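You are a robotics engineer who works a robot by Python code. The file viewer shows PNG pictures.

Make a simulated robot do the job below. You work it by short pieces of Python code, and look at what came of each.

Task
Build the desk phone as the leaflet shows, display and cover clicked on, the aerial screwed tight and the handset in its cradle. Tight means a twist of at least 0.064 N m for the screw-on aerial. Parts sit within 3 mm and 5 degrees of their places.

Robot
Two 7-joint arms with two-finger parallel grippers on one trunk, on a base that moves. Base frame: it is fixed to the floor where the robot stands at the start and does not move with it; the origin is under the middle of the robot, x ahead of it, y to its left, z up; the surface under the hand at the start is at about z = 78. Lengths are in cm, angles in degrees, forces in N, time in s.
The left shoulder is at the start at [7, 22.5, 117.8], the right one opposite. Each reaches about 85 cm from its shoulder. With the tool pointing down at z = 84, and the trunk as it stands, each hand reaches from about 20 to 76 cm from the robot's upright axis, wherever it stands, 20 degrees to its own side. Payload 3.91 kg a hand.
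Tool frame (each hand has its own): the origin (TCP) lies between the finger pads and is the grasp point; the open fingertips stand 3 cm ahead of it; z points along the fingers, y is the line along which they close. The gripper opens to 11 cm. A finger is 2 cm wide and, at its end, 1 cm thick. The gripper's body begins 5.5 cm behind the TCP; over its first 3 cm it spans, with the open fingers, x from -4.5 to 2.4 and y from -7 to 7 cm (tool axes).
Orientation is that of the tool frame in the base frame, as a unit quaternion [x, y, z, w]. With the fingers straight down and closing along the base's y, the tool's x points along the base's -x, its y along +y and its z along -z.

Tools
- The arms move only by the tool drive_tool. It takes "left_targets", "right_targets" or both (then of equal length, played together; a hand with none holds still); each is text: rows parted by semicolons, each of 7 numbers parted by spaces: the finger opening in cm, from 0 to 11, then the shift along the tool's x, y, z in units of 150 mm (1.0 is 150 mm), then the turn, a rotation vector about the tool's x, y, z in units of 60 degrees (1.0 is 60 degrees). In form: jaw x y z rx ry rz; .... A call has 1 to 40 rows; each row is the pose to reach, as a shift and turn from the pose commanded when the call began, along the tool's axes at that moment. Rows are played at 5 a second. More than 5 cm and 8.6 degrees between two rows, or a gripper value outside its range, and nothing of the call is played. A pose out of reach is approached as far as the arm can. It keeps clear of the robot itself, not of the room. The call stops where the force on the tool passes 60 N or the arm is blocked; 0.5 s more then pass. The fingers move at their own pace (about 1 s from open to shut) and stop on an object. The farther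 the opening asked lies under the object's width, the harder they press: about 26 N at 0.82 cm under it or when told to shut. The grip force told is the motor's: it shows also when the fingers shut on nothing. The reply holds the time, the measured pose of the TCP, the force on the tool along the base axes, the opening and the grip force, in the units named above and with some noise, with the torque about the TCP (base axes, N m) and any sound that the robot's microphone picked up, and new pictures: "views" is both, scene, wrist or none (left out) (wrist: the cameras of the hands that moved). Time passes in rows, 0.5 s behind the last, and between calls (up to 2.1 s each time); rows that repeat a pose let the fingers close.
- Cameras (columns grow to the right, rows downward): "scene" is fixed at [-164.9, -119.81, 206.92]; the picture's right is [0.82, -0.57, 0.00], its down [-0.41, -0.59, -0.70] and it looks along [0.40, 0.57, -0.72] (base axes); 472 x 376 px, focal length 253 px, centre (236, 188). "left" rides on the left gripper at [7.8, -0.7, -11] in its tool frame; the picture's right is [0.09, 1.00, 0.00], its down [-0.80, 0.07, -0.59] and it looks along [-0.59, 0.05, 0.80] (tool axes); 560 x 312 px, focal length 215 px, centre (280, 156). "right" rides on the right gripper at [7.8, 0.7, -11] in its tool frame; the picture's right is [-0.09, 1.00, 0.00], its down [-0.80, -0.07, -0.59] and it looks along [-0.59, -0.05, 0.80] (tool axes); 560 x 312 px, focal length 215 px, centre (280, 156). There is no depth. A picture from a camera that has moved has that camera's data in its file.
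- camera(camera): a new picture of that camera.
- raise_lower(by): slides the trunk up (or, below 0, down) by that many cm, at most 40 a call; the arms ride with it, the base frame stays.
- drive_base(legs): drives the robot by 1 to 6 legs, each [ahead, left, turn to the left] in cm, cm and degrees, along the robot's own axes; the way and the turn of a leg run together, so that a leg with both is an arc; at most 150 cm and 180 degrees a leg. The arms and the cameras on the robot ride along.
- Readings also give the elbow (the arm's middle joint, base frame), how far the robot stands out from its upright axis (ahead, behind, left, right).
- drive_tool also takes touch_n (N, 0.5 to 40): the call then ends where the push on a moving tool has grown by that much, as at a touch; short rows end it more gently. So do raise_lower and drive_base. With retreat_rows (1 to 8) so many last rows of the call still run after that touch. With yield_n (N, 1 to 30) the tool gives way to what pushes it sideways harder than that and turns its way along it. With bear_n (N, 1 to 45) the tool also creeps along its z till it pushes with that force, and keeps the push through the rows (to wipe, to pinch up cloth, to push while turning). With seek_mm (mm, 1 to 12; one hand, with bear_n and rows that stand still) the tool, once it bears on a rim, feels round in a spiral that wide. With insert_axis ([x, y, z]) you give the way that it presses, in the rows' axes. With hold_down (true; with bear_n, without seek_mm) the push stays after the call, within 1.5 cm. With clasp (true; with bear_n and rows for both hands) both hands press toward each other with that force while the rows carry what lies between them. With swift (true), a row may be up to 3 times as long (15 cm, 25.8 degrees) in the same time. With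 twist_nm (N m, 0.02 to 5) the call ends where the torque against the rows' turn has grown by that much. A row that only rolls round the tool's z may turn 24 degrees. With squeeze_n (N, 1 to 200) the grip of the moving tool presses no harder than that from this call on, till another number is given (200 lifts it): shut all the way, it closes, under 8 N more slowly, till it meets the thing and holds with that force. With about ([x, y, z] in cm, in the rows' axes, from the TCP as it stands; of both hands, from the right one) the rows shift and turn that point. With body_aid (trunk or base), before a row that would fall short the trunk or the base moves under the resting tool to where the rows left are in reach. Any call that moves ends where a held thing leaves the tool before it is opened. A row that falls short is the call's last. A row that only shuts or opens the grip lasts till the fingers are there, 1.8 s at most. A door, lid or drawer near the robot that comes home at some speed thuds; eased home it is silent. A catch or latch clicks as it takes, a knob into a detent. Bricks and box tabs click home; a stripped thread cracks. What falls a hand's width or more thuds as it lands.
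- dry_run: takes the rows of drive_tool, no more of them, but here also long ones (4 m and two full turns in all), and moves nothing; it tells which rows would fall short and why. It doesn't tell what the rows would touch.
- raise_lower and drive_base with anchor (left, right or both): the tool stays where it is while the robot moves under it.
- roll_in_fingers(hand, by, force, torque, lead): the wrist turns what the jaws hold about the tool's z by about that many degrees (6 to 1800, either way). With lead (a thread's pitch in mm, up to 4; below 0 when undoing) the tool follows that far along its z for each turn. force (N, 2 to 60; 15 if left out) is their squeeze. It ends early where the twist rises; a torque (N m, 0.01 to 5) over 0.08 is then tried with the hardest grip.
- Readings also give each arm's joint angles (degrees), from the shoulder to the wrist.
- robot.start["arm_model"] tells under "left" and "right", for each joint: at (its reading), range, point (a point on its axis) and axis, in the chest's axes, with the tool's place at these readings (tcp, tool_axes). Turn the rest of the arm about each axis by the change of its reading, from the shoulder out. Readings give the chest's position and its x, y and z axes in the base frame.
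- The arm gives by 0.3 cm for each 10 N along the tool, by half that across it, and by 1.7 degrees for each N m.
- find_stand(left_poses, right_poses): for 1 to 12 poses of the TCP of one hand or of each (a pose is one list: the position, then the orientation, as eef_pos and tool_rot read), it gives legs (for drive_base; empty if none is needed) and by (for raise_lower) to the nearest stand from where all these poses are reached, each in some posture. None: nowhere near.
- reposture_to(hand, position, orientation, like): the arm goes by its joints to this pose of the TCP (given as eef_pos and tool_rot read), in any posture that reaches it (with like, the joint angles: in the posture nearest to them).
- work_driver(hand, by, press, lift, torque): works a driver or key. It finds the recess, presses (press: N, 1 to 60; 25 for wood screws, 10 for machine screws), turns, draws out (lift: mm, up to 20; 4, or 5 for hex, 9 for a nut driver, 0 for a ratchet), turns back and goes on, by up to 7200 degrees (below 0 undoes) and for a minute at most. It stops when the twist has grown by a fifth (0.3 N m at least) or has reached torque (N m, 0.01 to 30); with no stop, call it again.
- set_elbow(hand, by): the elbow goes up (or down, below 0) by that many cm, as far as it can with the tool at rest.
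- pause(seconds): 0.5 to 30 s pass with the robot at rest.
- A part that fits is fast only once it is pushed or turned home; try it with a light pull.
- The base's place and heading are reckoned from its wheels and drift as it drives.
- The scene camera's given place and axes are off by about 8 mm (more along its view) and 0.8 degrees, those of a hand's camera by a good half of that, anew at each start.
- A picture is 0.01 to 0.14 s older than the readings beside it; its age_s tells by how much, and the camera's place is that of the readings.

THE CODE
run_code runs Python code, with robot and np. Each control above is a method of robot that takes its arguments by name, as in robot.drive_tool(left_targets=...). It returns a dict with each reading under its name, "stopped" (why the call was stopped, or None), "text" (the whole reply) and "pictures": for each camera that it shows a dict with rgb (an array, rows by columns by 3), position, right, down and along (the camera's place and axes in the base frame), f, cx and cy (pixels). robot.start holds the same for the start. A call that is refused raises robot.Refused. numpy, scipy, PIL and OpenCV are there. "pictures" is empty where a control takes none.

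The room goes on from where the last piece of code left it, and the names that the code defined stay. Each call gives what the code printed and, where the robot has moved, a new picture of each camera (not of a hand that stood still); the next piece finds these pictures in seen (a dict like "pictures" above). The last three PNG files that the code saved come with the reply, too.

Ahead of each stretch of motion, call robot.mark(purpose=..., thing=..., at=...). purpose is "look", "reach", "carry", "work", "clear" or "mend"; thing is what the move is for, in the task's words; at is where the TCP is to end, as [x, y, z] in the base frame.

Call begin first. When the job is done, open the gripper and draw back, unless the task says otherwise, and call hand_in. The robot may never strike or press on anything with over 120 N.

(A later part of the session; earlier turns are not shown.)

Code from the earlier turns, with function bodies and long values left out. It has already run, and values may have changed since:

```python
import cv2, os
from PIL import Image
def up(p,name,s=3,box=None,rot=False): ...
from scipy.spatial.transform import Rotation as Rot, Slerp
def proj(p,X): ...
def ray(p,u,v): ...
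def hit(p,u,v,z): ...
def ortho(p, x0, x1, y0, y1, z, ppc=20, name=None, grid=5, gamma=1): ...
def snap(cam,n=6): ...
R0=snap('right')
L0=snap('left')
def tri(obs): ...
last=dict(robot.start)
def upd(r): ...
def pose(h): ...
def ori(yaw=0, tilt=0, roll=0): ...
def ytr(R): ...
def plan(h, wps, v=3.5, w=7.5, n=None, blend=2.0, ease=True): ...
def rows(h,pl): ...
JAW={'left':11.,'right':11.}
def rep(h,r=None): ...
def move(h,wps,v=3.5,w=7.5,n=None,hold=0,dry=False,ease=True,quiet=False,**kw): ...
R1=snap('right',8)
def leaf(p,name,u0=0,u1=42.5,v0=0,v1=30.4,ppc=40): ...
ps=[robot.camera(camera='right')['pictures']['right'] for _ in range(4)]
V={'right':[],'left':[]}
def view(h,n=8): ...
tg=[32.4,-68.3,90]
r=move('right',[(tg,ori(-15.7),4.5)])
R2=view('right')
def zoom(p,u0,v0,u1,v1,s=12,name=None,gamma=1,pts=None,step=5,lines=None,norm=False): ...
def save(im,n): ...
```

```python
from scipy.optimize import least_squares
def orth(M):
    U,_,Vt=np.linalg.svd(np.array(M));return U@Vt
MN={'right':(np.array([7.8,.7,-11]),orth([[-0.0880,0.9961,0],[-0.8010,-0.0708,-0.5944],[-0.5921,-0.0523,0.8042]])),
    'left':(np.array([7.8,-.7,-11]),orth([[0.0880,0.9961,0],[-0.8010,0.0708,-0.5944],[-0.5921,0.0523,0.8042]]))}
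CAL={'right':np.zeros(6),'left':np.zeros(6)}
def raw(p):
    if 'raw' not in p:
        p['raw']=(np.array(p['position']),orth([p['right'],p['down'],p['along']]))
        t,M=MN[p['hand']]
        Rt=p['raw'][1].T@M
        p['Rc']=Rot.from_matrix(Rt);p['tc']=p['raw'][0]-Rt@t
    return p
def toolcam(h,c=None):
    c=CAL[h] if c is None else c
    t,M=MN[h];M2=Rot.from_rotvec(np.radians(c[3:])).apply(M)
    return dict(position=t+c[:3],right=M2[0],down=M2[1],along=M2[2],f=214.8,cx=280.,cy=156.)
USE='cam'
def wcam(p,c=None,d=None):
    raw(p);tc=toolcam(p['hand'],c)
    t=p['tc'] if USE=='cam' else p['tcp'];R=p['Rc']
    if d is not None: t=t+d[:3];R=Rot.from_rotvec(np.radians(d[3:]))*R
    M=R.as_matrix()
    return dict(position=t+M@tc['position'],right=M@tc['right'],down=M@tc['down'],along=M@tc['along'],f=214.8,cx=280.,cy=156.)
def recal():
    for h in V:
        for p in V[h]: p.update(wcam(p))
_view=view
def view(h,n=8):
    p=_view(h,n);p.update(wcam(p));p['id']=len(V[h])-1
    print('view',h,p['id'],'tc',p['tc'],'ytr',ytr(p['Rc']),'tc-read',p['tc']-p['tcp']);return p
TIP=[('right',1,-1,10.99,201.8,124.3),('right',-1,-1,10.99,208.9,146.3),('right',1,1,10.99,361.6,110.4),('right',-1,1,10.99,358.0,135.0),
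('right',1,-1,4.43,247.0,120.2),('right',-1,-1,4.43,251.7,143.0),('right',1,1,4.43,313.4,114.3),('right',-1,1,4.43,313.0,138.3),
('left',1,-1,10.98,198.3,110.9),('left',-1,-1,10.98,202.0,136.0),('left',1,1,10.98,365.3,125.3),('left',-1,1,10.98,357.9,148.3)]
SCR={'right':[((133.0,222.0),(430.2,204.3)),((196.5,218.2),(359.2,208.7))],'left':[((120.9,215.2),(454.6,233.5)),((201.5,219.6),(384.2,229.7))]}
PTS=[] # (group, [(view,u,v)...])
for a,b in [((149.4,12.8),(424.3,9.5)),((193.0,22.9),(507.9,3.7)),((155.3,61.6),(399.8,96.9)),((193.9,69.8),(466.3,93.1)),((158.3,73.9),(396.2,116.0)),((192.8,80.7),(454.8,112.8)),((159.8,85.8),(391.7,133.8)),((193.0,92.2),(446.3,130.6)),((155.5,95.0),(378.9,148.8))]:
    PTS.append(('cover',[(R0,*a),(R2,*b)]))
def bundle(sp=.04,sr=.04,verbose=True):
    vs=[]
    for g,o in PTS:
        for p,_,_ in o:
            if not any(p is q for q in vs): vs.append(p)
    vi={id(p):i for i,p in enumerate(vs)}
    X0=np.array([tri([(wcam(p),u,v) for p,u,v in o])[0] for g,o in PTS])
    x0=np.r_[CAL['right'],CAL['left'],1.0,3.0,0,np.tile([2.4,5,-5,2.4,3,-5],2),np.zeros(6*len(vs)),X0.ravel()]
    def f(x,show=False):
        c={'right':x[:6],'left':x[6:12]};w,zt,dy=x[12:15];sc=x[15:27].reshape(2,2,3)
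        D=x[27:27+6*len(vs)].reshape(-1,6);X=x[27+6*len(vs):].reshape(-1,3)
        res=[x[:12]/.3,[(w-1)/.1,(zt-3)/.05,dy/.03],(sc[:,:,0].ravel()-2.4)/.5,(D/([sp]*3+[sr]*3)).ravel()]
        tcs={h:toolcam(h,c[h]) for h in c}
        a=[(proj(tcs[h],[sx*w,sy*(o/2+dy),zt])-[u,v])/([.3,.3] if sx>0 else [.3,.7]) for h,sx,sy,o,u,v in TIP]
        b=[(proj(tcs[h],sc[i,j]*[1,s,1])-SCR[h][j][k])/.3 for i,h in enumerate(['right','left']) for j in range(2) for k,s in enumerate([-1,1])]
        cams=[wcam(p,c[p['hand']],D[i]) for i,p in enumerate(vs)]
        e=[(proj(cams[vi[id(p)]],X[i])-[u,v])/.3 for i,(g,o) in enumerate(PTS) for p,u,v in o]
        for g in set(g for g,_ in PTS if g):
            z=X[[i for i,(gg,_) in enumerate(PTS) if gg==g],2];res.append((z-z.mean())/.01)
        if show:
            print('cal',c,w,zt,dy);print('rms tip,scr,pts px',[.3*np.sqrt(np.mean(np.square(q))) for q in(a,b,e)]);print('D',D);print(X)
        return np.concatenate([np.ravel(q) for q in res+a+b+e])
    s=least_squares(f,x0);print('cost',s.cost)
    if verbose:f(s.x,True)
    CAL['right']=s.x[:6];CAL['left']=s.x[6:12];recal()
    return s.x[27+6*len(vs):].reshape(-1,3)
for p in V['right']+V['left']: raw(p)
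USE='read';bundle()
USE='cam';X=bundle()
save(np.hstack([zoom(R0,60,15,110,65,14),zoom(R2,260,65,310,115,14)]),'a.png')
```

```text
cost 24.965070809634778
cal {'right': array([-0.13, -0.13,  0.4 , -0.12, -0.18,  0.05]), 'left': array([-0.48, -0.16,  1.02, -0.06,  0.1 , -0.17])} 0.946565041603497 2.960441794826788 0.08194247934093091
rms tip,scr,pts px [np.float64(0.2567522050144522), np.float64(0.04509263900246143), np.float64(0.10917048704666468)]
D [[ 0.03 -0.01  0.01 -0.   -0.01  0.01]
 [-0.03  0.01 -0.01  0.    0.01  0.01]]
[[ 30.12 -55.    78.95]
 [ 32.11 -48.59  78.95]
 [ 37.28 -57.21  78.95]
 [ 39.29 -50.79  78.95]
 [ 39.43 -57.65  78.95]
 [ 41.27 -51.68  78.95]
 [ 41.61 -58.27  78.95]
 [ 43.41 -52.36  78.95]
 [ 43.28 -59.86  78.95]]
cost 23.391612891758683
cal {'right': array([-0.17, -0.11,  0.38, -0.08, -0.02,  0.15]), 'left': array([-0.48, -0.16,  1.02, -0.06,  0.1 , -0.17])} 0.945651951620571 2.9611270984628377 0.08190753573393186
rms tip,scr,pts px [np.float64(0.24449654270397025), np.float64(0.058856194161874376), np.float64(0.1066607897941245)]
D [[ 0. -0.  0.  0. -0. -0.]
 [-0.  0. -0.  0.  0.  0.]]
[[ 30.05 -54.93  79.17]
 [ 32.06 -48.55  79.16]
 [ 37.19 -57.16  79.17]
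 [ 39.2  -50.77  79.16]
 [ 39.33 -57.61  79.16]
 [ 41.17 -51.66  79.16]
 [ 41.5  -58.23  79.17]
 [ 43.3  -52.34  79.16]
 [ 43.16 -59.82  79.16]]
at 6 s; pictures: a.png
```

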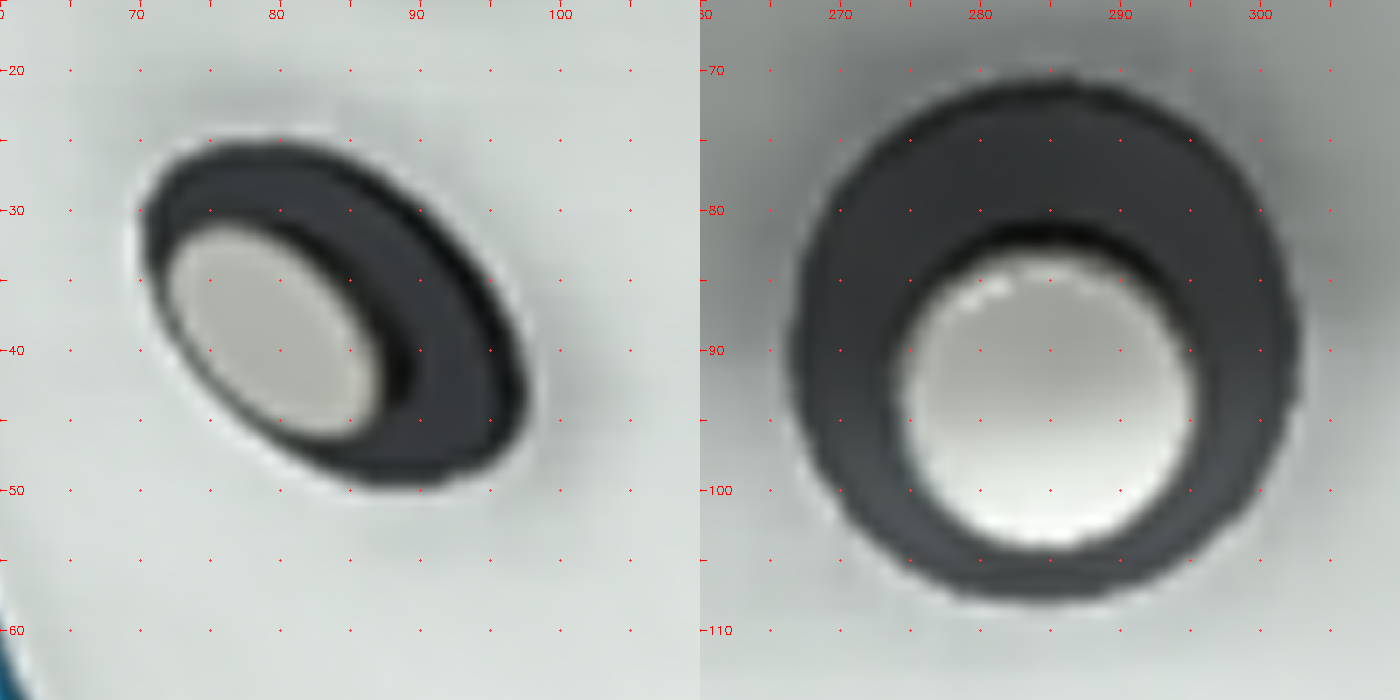

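```python
from scipy.ndimage import map_coordinates
def circ(c,r,a0=0,a1=360,n=48):
    a=np.radians(np.linspace(a0,a1,n));return np.array(c)+r*np.stack([np.cos(a),np.sin(a),0*a],-1)
def seg(a,b,n=10,m=.12):
    t=np.linspace(m,1-m,n)[:,None];return np.array(a)*(1-t)+np.array(b)*t
def Rz(a): return Rot.from_euler('z',a,degrees=True)
def rect(c,lx,ly,yaw):
    return np.array(c)+Rz(yaw).apply(np.array([[1,1,0],[1,-1,0],[-1,-1,0],[-1,1,0],[1,1,0]])*[lx/2,ly/2,0])
def edges(p,uv,rng=1.5,chan=None,sign=0):
    t=np.gradient(uv,axis=0);t/=np.linalg.norm(t,axis=1)[:,None]+1e-9;nn=np.stack([-t[:,1],t[:,0]],-1)
    s=np.arange(-rng-.5,rng+.501,.1)
    Q=uv[:,None]+nn[:,None]*s[None,:,None]
    a=np.asarray(p['rgb'],np.float32)
    prof=np.mean([cv2.remap(a,(Q[...,0]+k*t[:,None,0]-.5).astype(np.float32),(Q[...,1]+k*t[:,None,1]-.5).astype(np.float32),cv2.INTER_CUBIC) for k in(-.7,0,.7)],0)
    g=prof[:,10:]-prof[:,:-10];ss=s[5:-5]
    if chan is None and sign==0: g=np.linalg.norm(g,axis=-1)
    else:
        g=g@np.array(chan if chan is not None else [.58]*3);g=np.abs(g) if sign==0 else np.maximum(g*sign,0)
    k=g.argmax(1);mx=g.max(1)
    wgt=np.maximum(g-.7*mx[:,None],0)*(np.abs(ss[None]-ss[k][:,None])<.9)+1e-9
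    off=(wgt*ss).sum(1)/wgt.sum(1)
    ok=(k>0)&(k<len(ss)-1)&(mx>6)&(uv[:,0]>2)&(uv[:,0]<558)&(uv[:,1]>1.5)&(uv[:,1]<310)
    return uv+nn*off[:,None],nn,ok
def efit(model,x0,rngs=(2.5,1.5,1,1),prior=None,show=True):
    # model(x)-> list of (cam, 3Dpolyline[,opts])
    x=np.array(x0,float)
    for rg in rngs:
        M=model(x);E=[edges(m[0],proj(m[0],m[1]),rg,**(m[2] if len(m)>2 else {})) for m in M]
        def f(x):
            r=[(((proj(m[0],m[1])-e[0])*e[1]).sum(1))[e[2]] for m,e in zip(model(x),E)]
            if prior is not None: r.append(.3*(x-np.array(x0))/np.array(prior))
            return np.concatenate(r)
        s=least_squares(f,x,loss='soft_l1',f_scale=.3);x=s.x
    if show: print('fit',np.round(x,3).tolist(),'rms',round(float(np.sqrt(np.mean(s.fun**2))),2),'n',len(s.fun))
    return x
def ov(p,polys,s=None,m=10,gamma=1,size=700,norm=False):
    L=[(proj(p,q[0]),q[1]) if isinstance(q,tuple) else (proj(p,q),0) for q in polys];A=np.vstack([l[0] for l in L])
    c=(A.min(0)+A.max(0))/2;hw=int(np.ceil((A.max(0)-A.min(0)).max()/2+m));c=np.round(c).astype(int)
    im=zoom(p,c[0]-hw,c[1]-hw,c[0]+hw,c[1]+hw,size/(2*hw)+1e-6,lines=L,gamma=gamma,step=5 if hw<60 else 10,norm=norm)
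    return im[:size,:size]
c,_=tri([(R0,79.6,38.8),(R2,284.7,93.6)]);print(c,_)
x=efit(lambda x:[(p,circ(x[:3],x[3])) for p in(R0,R2)],[*c,1.1])
y=efit(lambda y:[(R2,circ([x[0],x[1],y[0]],y[1],70,250)),(R0,circ([x[0],x[1],y[0]],y[1],5,185))],[78.3,1.9])
save(np.hstack([ov(p,[circ(x[:3],x[3]),circ([x[0],x[1],y[0]],y[1]),(circ([x[0],x[1],y[0]+.4],y[1]),1)]) for p in(R0,R2)]),'a.png')
SPK=x
zoom(R0,265,0,400,130,10,'b.png')
```

```text
[ 32.52 -68.12  79.5 ] [array([ 0., -0.]), array([-0. ,  0.1])]
fit [32.541, -68.13, 79.5, 1.069] rms 0.2 n 85
fit [78.176, 1.893] rms 0.17 n 96
at 6 s; pictures: a.png, b.png
```

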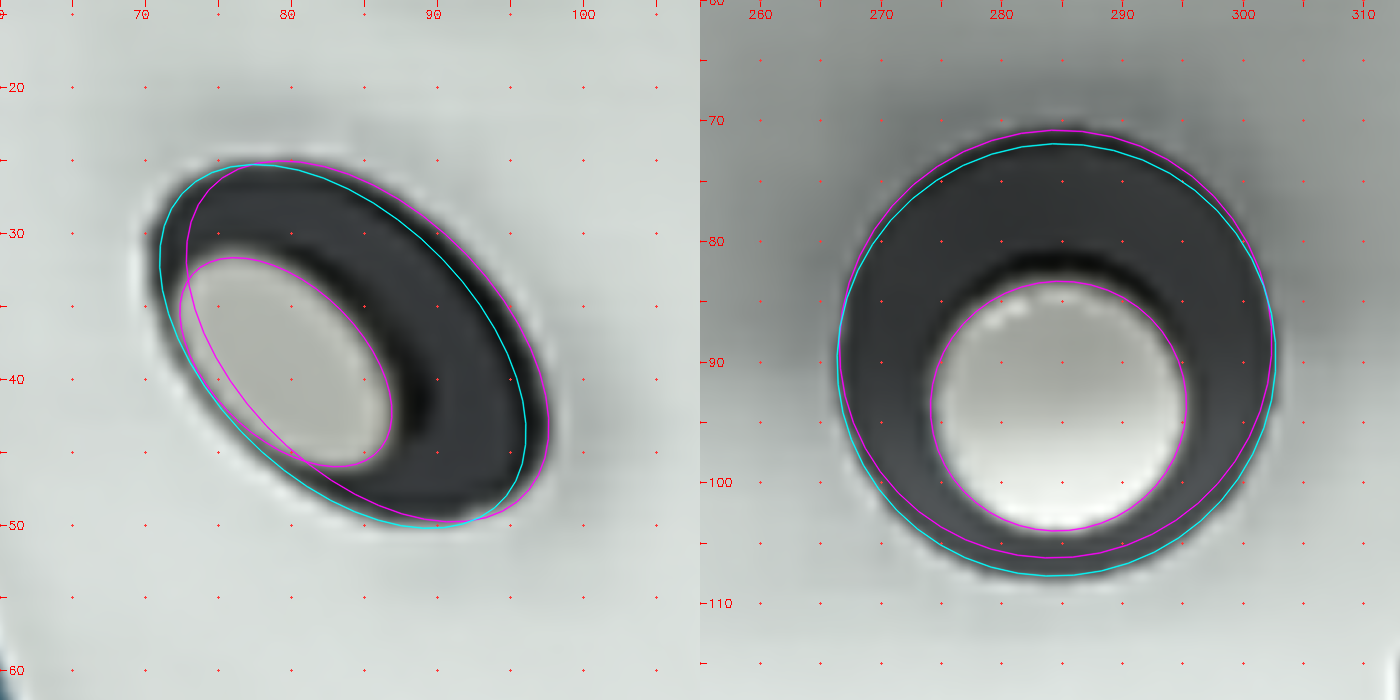

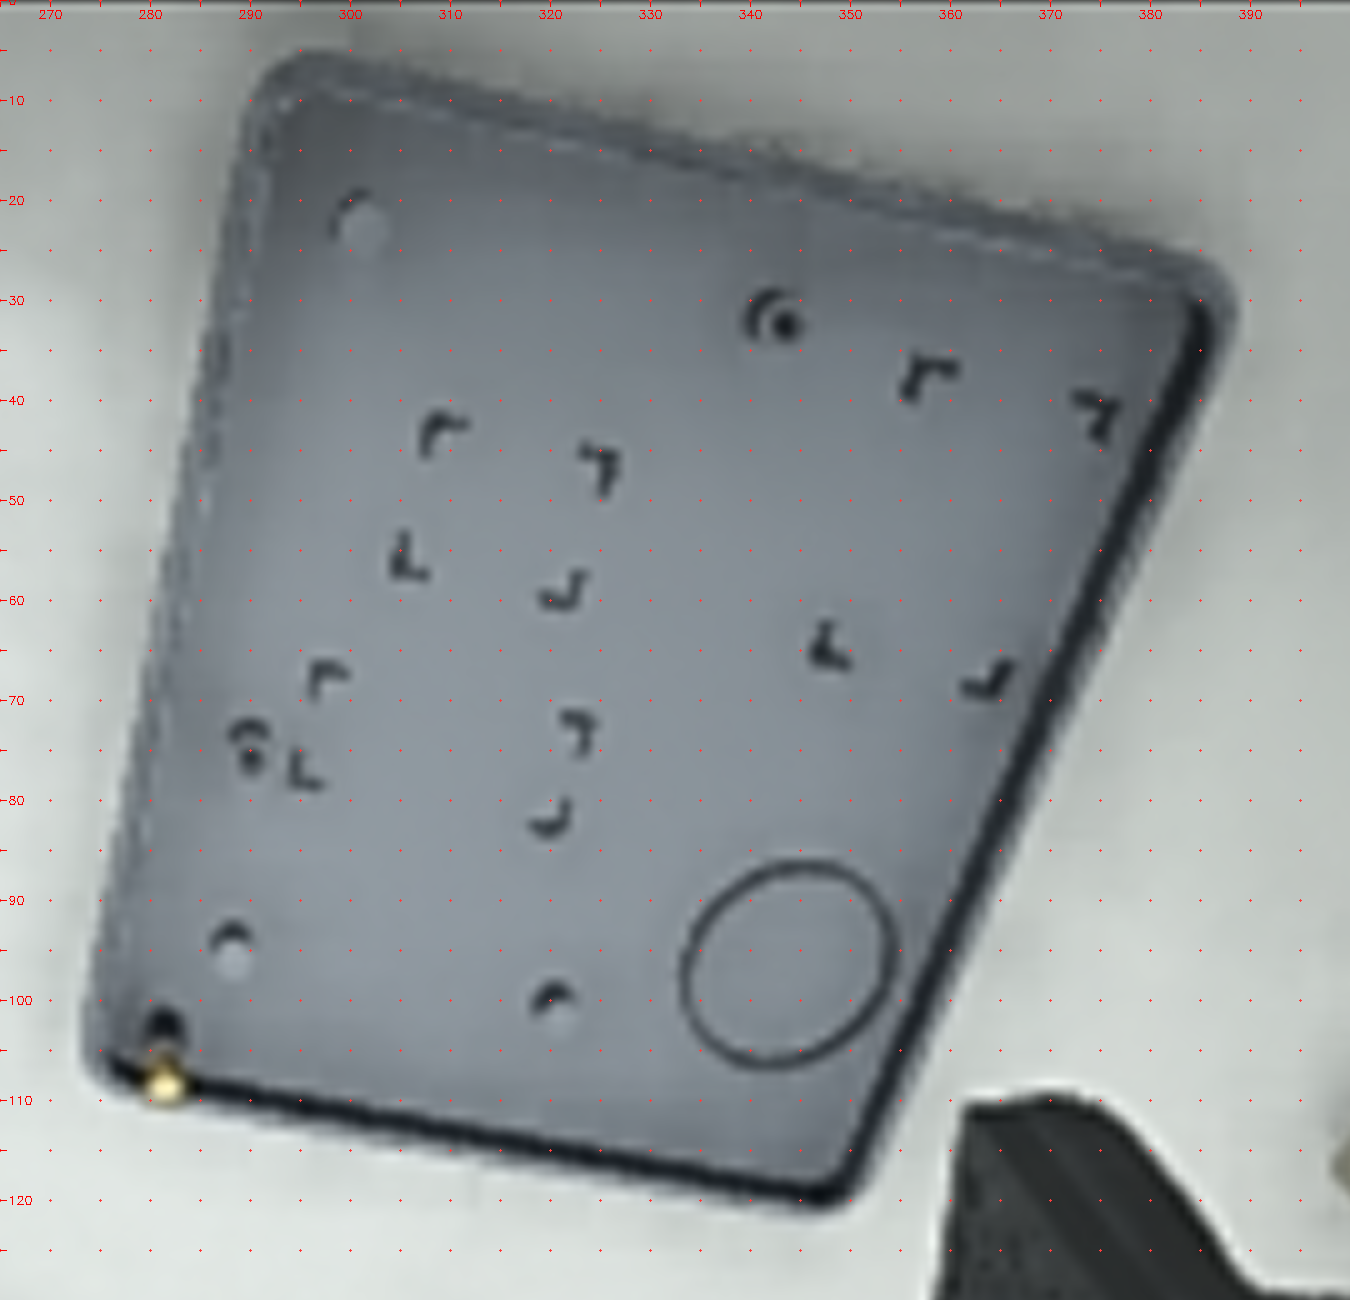

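```python
TRUE={}
def truepose(h):
    p=robot.camera(camera=h)['pictures'][h];p['hand']=h;raw(p);TRUE[h]=(last['t'],p['tc'],p['Rc'])
def pose(h):
    if h not in TRUE or TRUE[h][0]!=last['t']: truepose(h)
    return TRUE[h][1].copy(),TRUE[h][2]
def view(h,n=8):
    p=snap(h,n); p['tcp']=np.array(last[h+'_eef_pos']);p['open']=last[h+'_opening']; p['hand']=h
    p['joints']=last[h+'_joint angles'];p['base']=last['robot x, y, heading']
    V[h].append(p);p.update(wcam(p));p['id']=len(V[h])-1
    print('view',h,p['id'],'tc',p['tc'],'ytr',ytr(p['Rc']),'tc-read',p['tc']-p['tcp'],'joints',p['joints']);return p
ZT=2.96
r=move('right',[([SPK[0],SPK[1],83.2],ori(-15.7),3.3)],v=2.5)
R3=view('right')
x=efit(lambda x:[(p,circ(x[:3],x[3])) for p in(R0,R2,R3)],SPK)
y=efit(lambda y:[(R2,circ([x[0],x[1],y[0]],y[1],70,250)),(R3,circ([x[0],x[1],y[0]],y[1],110,220)),(R0,circ([x[0],x[1],y[0]],y[1],5,185))],[78.2,1.9])
save(np.hstack([ov(p,[circ(x[:3],x[3]),circ([x[0],x[1],y[0]],y[1]),(circ([x[0],x[1],x[2]-.55],x[3]),1)]) for p in(R2,R3)]),'a.png')
```

```text
right t 7.8 pos [ 32.83 -68.18  83.2 ] ytr [-15.51  -0.21   0.2 ] F [-0.5, 0.7, -0.4] T [0.01, 0.03, -0.02] open 3.37 grip 0.1 stop None
   >> right joints allow a turn about the tool's z of: [90.0, -330.0]
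view right 3 tc [ 32.83 -68.18  83.2 ] ytr [-15.51  -0.21   0.2 ] tc-read [-0.01 -0.06  0.06] joints [-26.7, 104.8, -14.0, 69.6, -54.3, 26.1, 95.5]
fit [32.554, -68.253, 79.472, 1.124] rms 0.33 n 123
fit [77.924, 1.839] rms 0.25 n 126
at 8 s; pictures: scene, right, a.png
```

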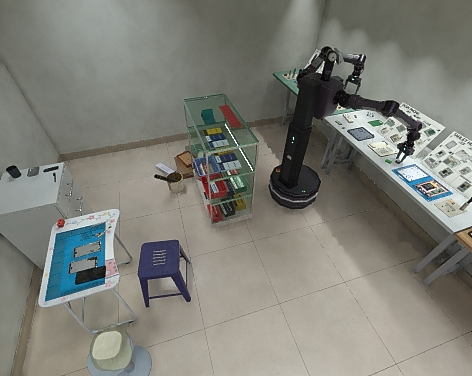

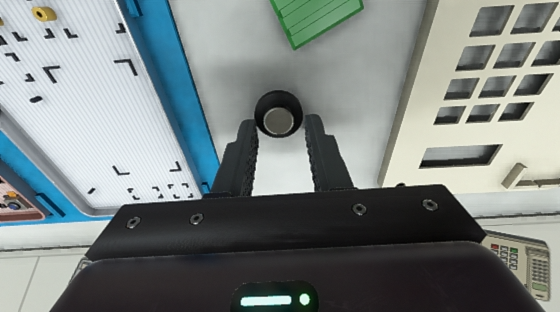

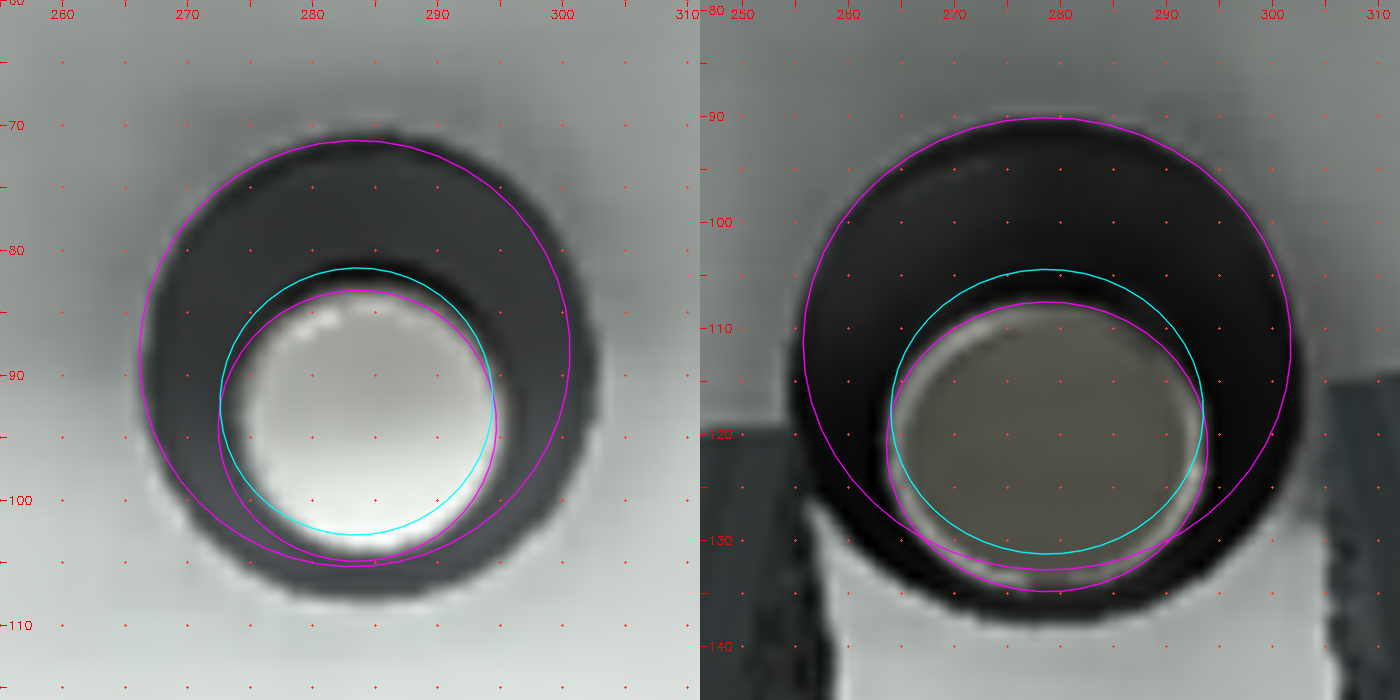

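```python
def quad(c,lx,ly,yaw,n=6,sides=(0,1,2,3),m=.15):
    q=rect(c,lx,ly,yaw);return [seg(q[i],q[i+1],n,m) for i in sides]
# cover model in its own frame (origin: key grid centre); sides: 0 far,1 right,2 near,3 left
def covermodel(g):
    px,py,kx,ky,wx,wy,wlx,wly,hx,hy,hr=g
    L=[]
    for i in range(4):
        for j in range(3): L+=quad([(i-1.5)*px,(j-1)*py,0],kx,ky,0,4,m=.25)
    L+=quad([wx,wy,0],wlx,wly,0,10)
    L.append(circ([hx,hy,0],hr,n=16))
    return L
G0=[2.0,2.4,1.5,1.9,7.05,0,2.25,6.25,10.3,-3.9,.45]
cc=X[:4].mean(0);cy=-17.3
print(cc,Rz(-cy).apply(X-cc))
G0[4]=Rz(-cy).apply(X[4:8].mean(0)-cc)[0];G0[8:10]=Rz(-cy).apply(X[8]-cc)[:2]
def mod(x,views):
    M=Rz(x[3]).as_matrix();L=[l@M.T+x[:3] for l in covermodel(x[4:])]
    return [(p,l) for p in views for l in L]
xc=efit(lambda x:mod(x,[R0,R2]),np.r_[cc,cy,G0])
G=xc[4:]
for p in(R0,R2,R3):
    def m6(x):
        M=Rot.from_euler('ZYX',x[3:],degrees=True).as_matrix();return [(p,l@M.T+x[:3]) for l in covermodel(G)[:-1]]
    efit(m6,np.r_[xc[:4],0,0]);efit(lambda x:m6(np.r_[x,0,0]),xc[:4]);print(p['tc']-p['tcp'])
```

```text
[ 34.63 -52.85  79.16] [[-3.75 -3.35  0.  ]
 [-3.73  3.35 -0.  ]
 [ 3.73 -3.35  0.  ]
 [ 3.75  3.35 -0.  ]
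 [ 5.91 -3.14 -0.  ]
 [ 5.9   3.09 -0.  ]
 [ 8.16 -3.09  0.  ]
 [ 8.13  3.07 -0.  ]
 [10.22 -4.12  0.  ]]
fit [34.633, -52.866, 79.18, -17.304, 1.998, 2.399, 1.48, 1.885, 6.991, 0.003, 2.242, 6.162, 10.214, -4.099, 0.409] rms 0.13 n 496
fit [34.628, -52.858, 79.201, -17.205, 0.127, 0.295] rms 0.13 n 232
fit [34.633, -52.878, 79.154, -17.185] rms 0.13 n 232
[ 0.09 -0.03  0.06]
fit [34.629, -52.872, 79.191, -17.312, 0.06, 0.007] rms 0.12 n 232
fit [34.631, -52.869, 79.186, -17.342] rms 0.12 n 232
[-0.08  0.09  0.16]
fit [34.633, -53.027, 79.173, -17.266, 0.019, 0.007] rms 0.15 n 210
fit [34.634, -53.025, 79.171, -17.279] rms 0.15 n 210
[-0.01 -0.06  0.06]
at 8 s; pictures: none, as the robot has not moved
```

```python
def grip(h,j,sq=None,n=1,**kw):
    if sq is not None: kw['squeeze_n']=sq
    r=upd(robot.drive_tool(**{h+'_targets':'; '.join(['%.3f 0 0 0 0 0 0'%j]*n)},**kw));JAW[h]=j;rep(h,r);return r
r=move('right',[([32.55,-68.29,81.95],ori(-15.7),3.3)],v=.6,touch_n=3)
r=grip('right',0,15)
R4=view('right')
x=efit(lambda x:[(R4,circ([x[0],x[1],79.5],x[2]))],[32.55,-68.29,1.1])
def loc_cover(p):
    return efit(lambda x:[(p,l@Rz(x[3]).as_matrix().T+x[:3]) for l in covermodel(G)[:-1]],xc[:4])
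loc_cover(R4)
save(ov(R4,[circ([x[0],x[1],79.5],x[2])],m=30,gamma=.6,size=900),'a.png')
```

```text
right t 9.1 pos [ 32.65 -68.35  81.9 ] ytr [-15.56   0.02   0.03] F [0.0, -0.1, -0.2] T [0.0, -0.01, -0.02] open 3.37 grip 0.0 stop None
   >> right joints allow a turn about the tool's z of: [80.0, -330.0]
right t 10.7 pos [ 32.48 -68.17  81.84] ytr [-16.11   0.06   0.21] F [-0.6, -0.3, 1.0] T [0.0, 0.0, 0.02] open 2.06 grip 15.6 stop None
   >> right joints allow a turn about the tool's z of: [80.0, -330.0]
view right 4 tc [ 32.48 -68.17  81.84] ytr [-16.11   0.06   0.21] tc-read [-0.03  0.08 -0.01] joints [-28.8, 103.4, -12.7, 68.9, -53.0, 25.2, 95.6]
fit [32.568, -68.157, 1.094] rms 0.39 n 42
fit [34.709, -52.835, 79.144, -17.446] rms 0.16 n 184
at 11 s; pictures: scene, right, a.png
```

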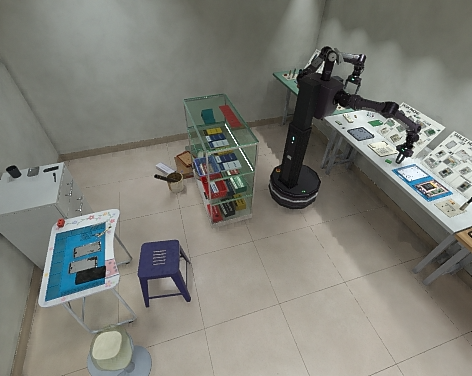

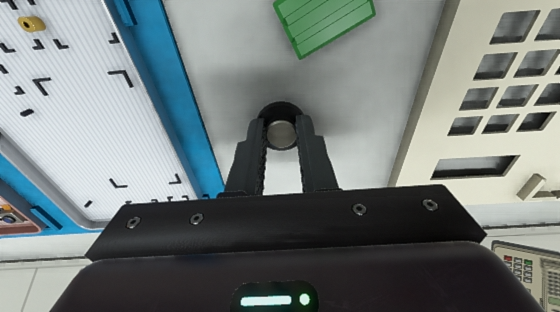

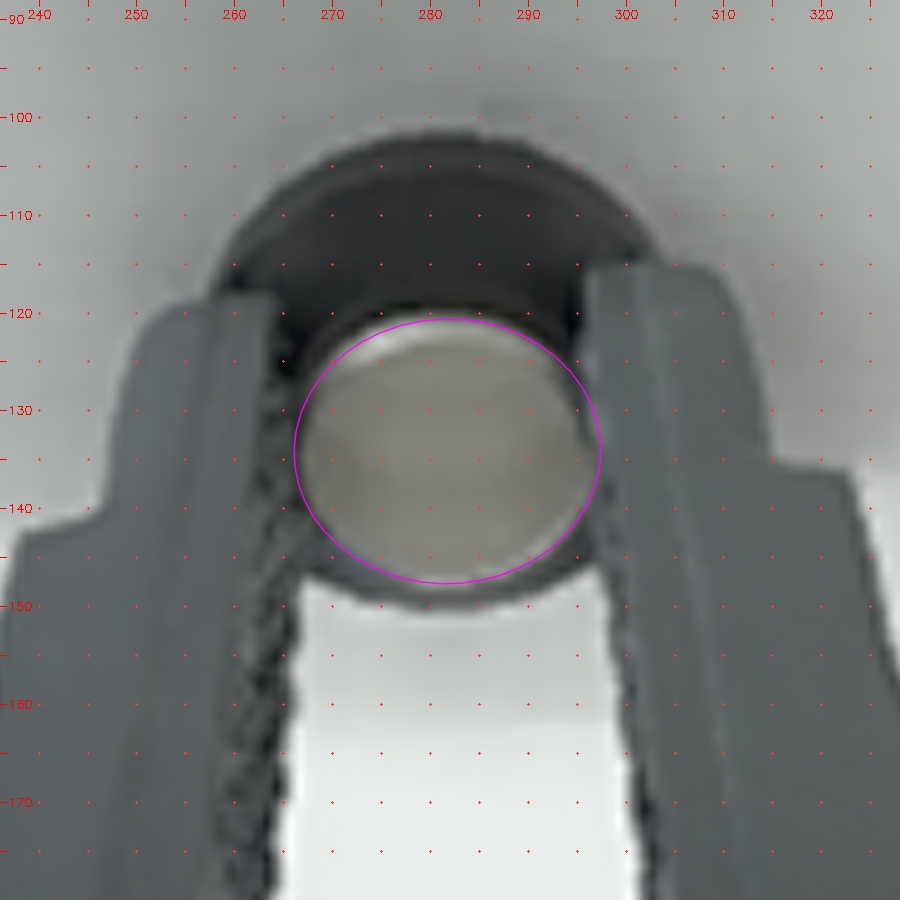

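```python
meas_=pose
def meas(h):
    p,R=meas_(h);p2=np.array(last[h+'_eef_pos']);R2_=Rot.from_quat(last[h+'_tool_rot'])
    return (p+p2)/2,Rot.concatenate([R,R2_]).mean()
CMD={'right':[np.array([32.52,-68.27,81.88]),ori(-15.8,.05,.05),2,2],'left':[*meas('left'),1,1]}
def pose(h): return CMD[h][0].copy(),CMD[h][1]
def track(h,p,R,reset=False):
    c=CMD[h];m,Rm=meas(h)
    if reset: c[2]=0;c[3]=min(c[3],1)
    if np.degrees((R.inv()*Rm).magnitude())>1.5: c[3]=0
    c[2]=min(c[2]+1,6);c[3]=min(c[3]+1,6)
    c[0]=p+(m-p)/c[2];c[1]=R*Rot.from_rotvec((R.inv()*Rm).as_rotvec()/c[3])
def rep(h,r=None):
    p,R=meas(h)
    print(h,'t',last['t'],'pos',p,'ytr',ytr(R),'F',last[h+'_force'],'T',last[h+'_ft_torque'],'open',last[h+'_opening'],'grip',last[h+'_grip_force'],'stop',last['stopped'])
    if r is not None:
        known=('t:','left_','right_','trunk','robot x','stands','chest','at ','right joints allow','left joints allow')
        e=[l for l in r['text'].split('\n') if not l.startswith(known) or 'mean' in l]
        if e: print('   >>',' | '.join(e))
def move(h,wps,v=3.5,w=7.5,n=None,hold=0,dry=False,ease=True,quiet=False,pl=None,**kw):
    if pl is None: pl=plan(h,wps,v,w,n,ease=ease)
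    pl=pl+[pl[-1]]*hold
    if dry:
        r=robot.dry_run(**{h+'_targets':rows(h,pl)}); print(len(pl),r['text']); return r
    r=upd(robot.drive_tool(**{h+'_targets':rows(h,pl)},**kw)); JAW[h]=pl[-1][2]
    track(h,pl[-1][0],pl[-1][1],reset=bool(r['stopped']) or 'bear_n' in kw or 'yield_n' in kw)
    if not quiet: rep(h,r)
    return r
def mark(purpose,thing,at): robot.mark(purpose=purpose,thing=thing,at=[round(float(a),2) for a in at])
ring=hit(R0,343.7,96.4,78.55);print(ring)
mark('carry','speaker',[ring[0],ring[1],82.2])
r=move('right',[([32.5,-68.2,84],None,None),([33.5,-63,88],None,None),([36,-50,90],None,None),([39.5,-31,89],None,None)])
R5=view('right')
up(R5,'a.png',3,rot=True)
```

```text
[ 47.09 -22.75  78.55]
right t 14.7 pos [ 39.3  -31.    88.87] ytr [-16.02   0.05   0.1 ] F [-0.1, 0.2, -0.2] T [0.02, -0.02, -0.01] open 2.06 grip 15.4 stop None
view right 5 tc [ 39.34 -31.09  88.82] ytr [-16.05   0.11   0.1 ] tc-read [ 0.07 -0.18 -0.1 ] joints [-40.6, 123.8, 23.7, 122.2, -58.2, 9.8, 159.6]
at 15 s; pictures: scene, right, a.png
```

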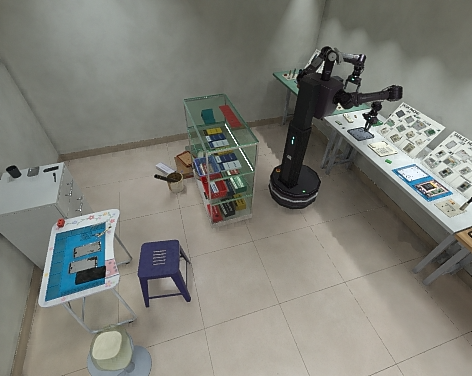

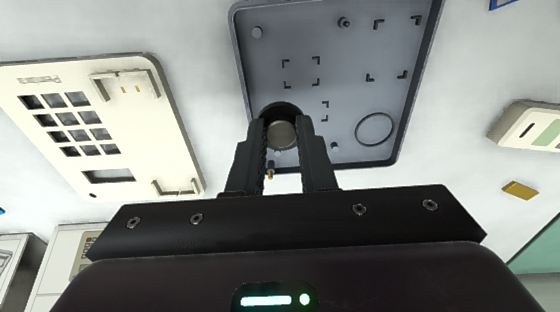

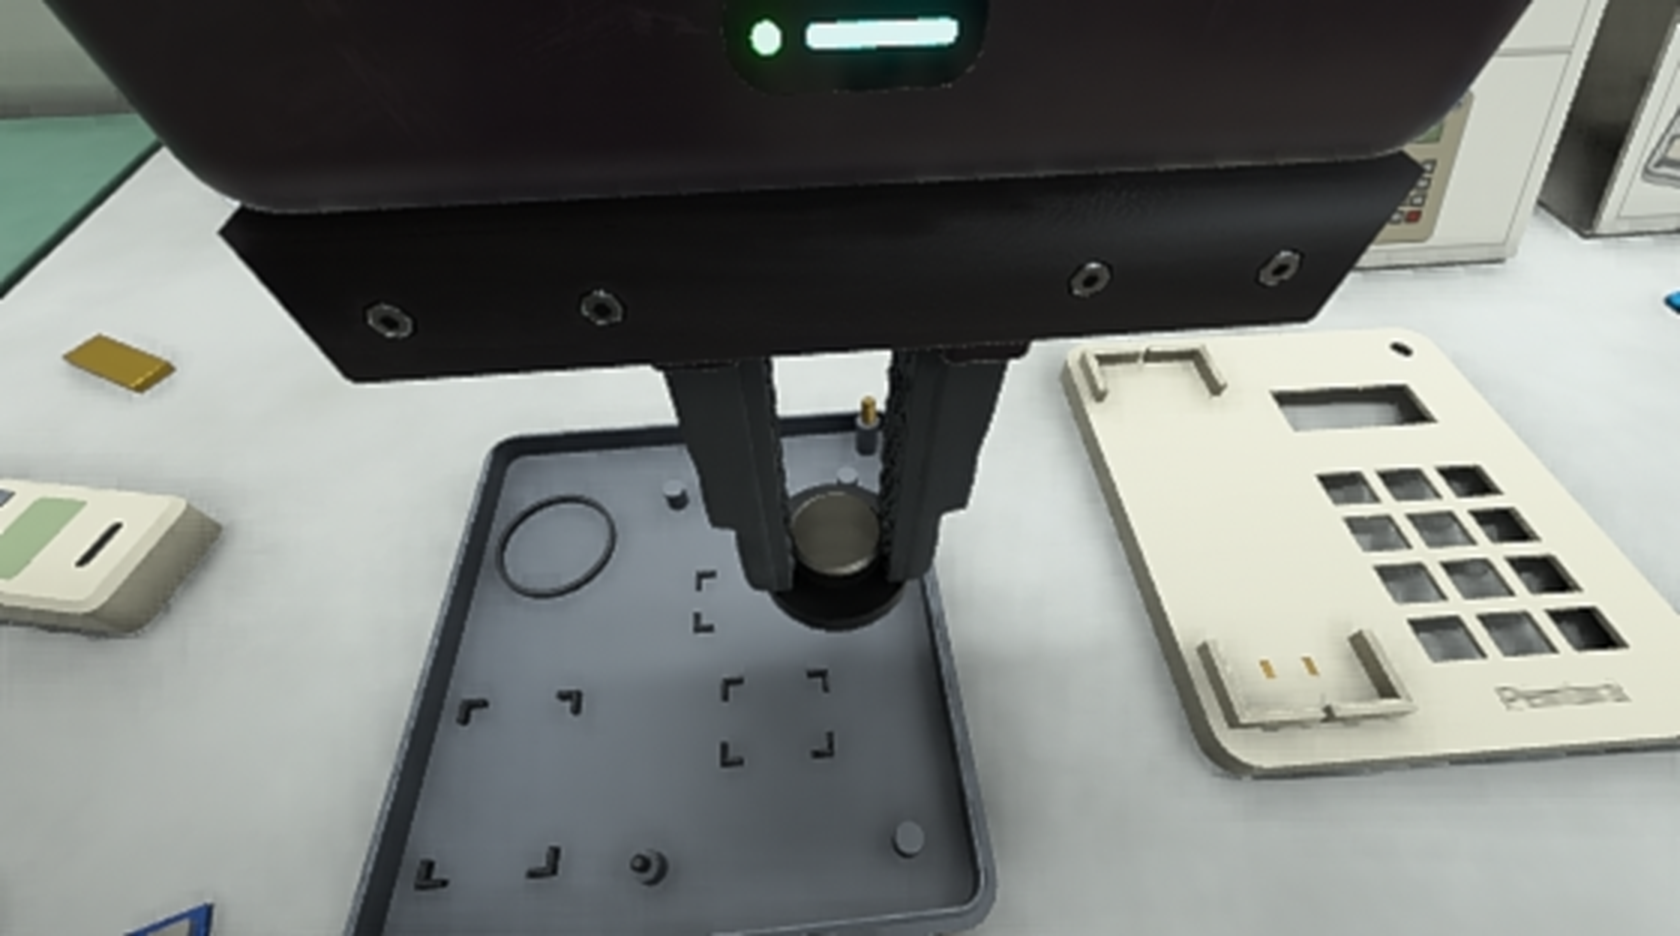

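```python
ring,_=tri([(R0,343.7,96.4),(R5,560-556/3,312-546/3+.8)]);print(ring,_)
r=move('right',[([46.5,-23.3,85],ori(-15.7),None),([47.0,-22.75,83.4],None,None)],v=3)
R6=view('right')
zoom(R5,220,0,450,185,7,'a.png',gamma=.7)
zoom(R6,60,0,340,190,6,'b.png',gamma=.7)
```

```text
[ 46.91 -22.92  78.97] [array([-0.3, -0. ]), array([ 0.6, -0.1])]
right t 16.4 pos [ 47.06 -22.68  83.54] ytr [-16.01   0.09   0.21] F [-0.6, 0.4, -1.4] T [0.01, 0.02, -0.03] open 2.06 grip 15.2 stop None
view right 6 tc [ 47.11 -22.68  83.62] ytr [-16.04   0.11   0.17] tc-read [ 0.1  -0.    0.16] joints [-64.6, 143.6, 38.9, 104.4, -51.1, 11.2, 168.8]
at 16 s; pictures: scene, right, a.png, b.png
```

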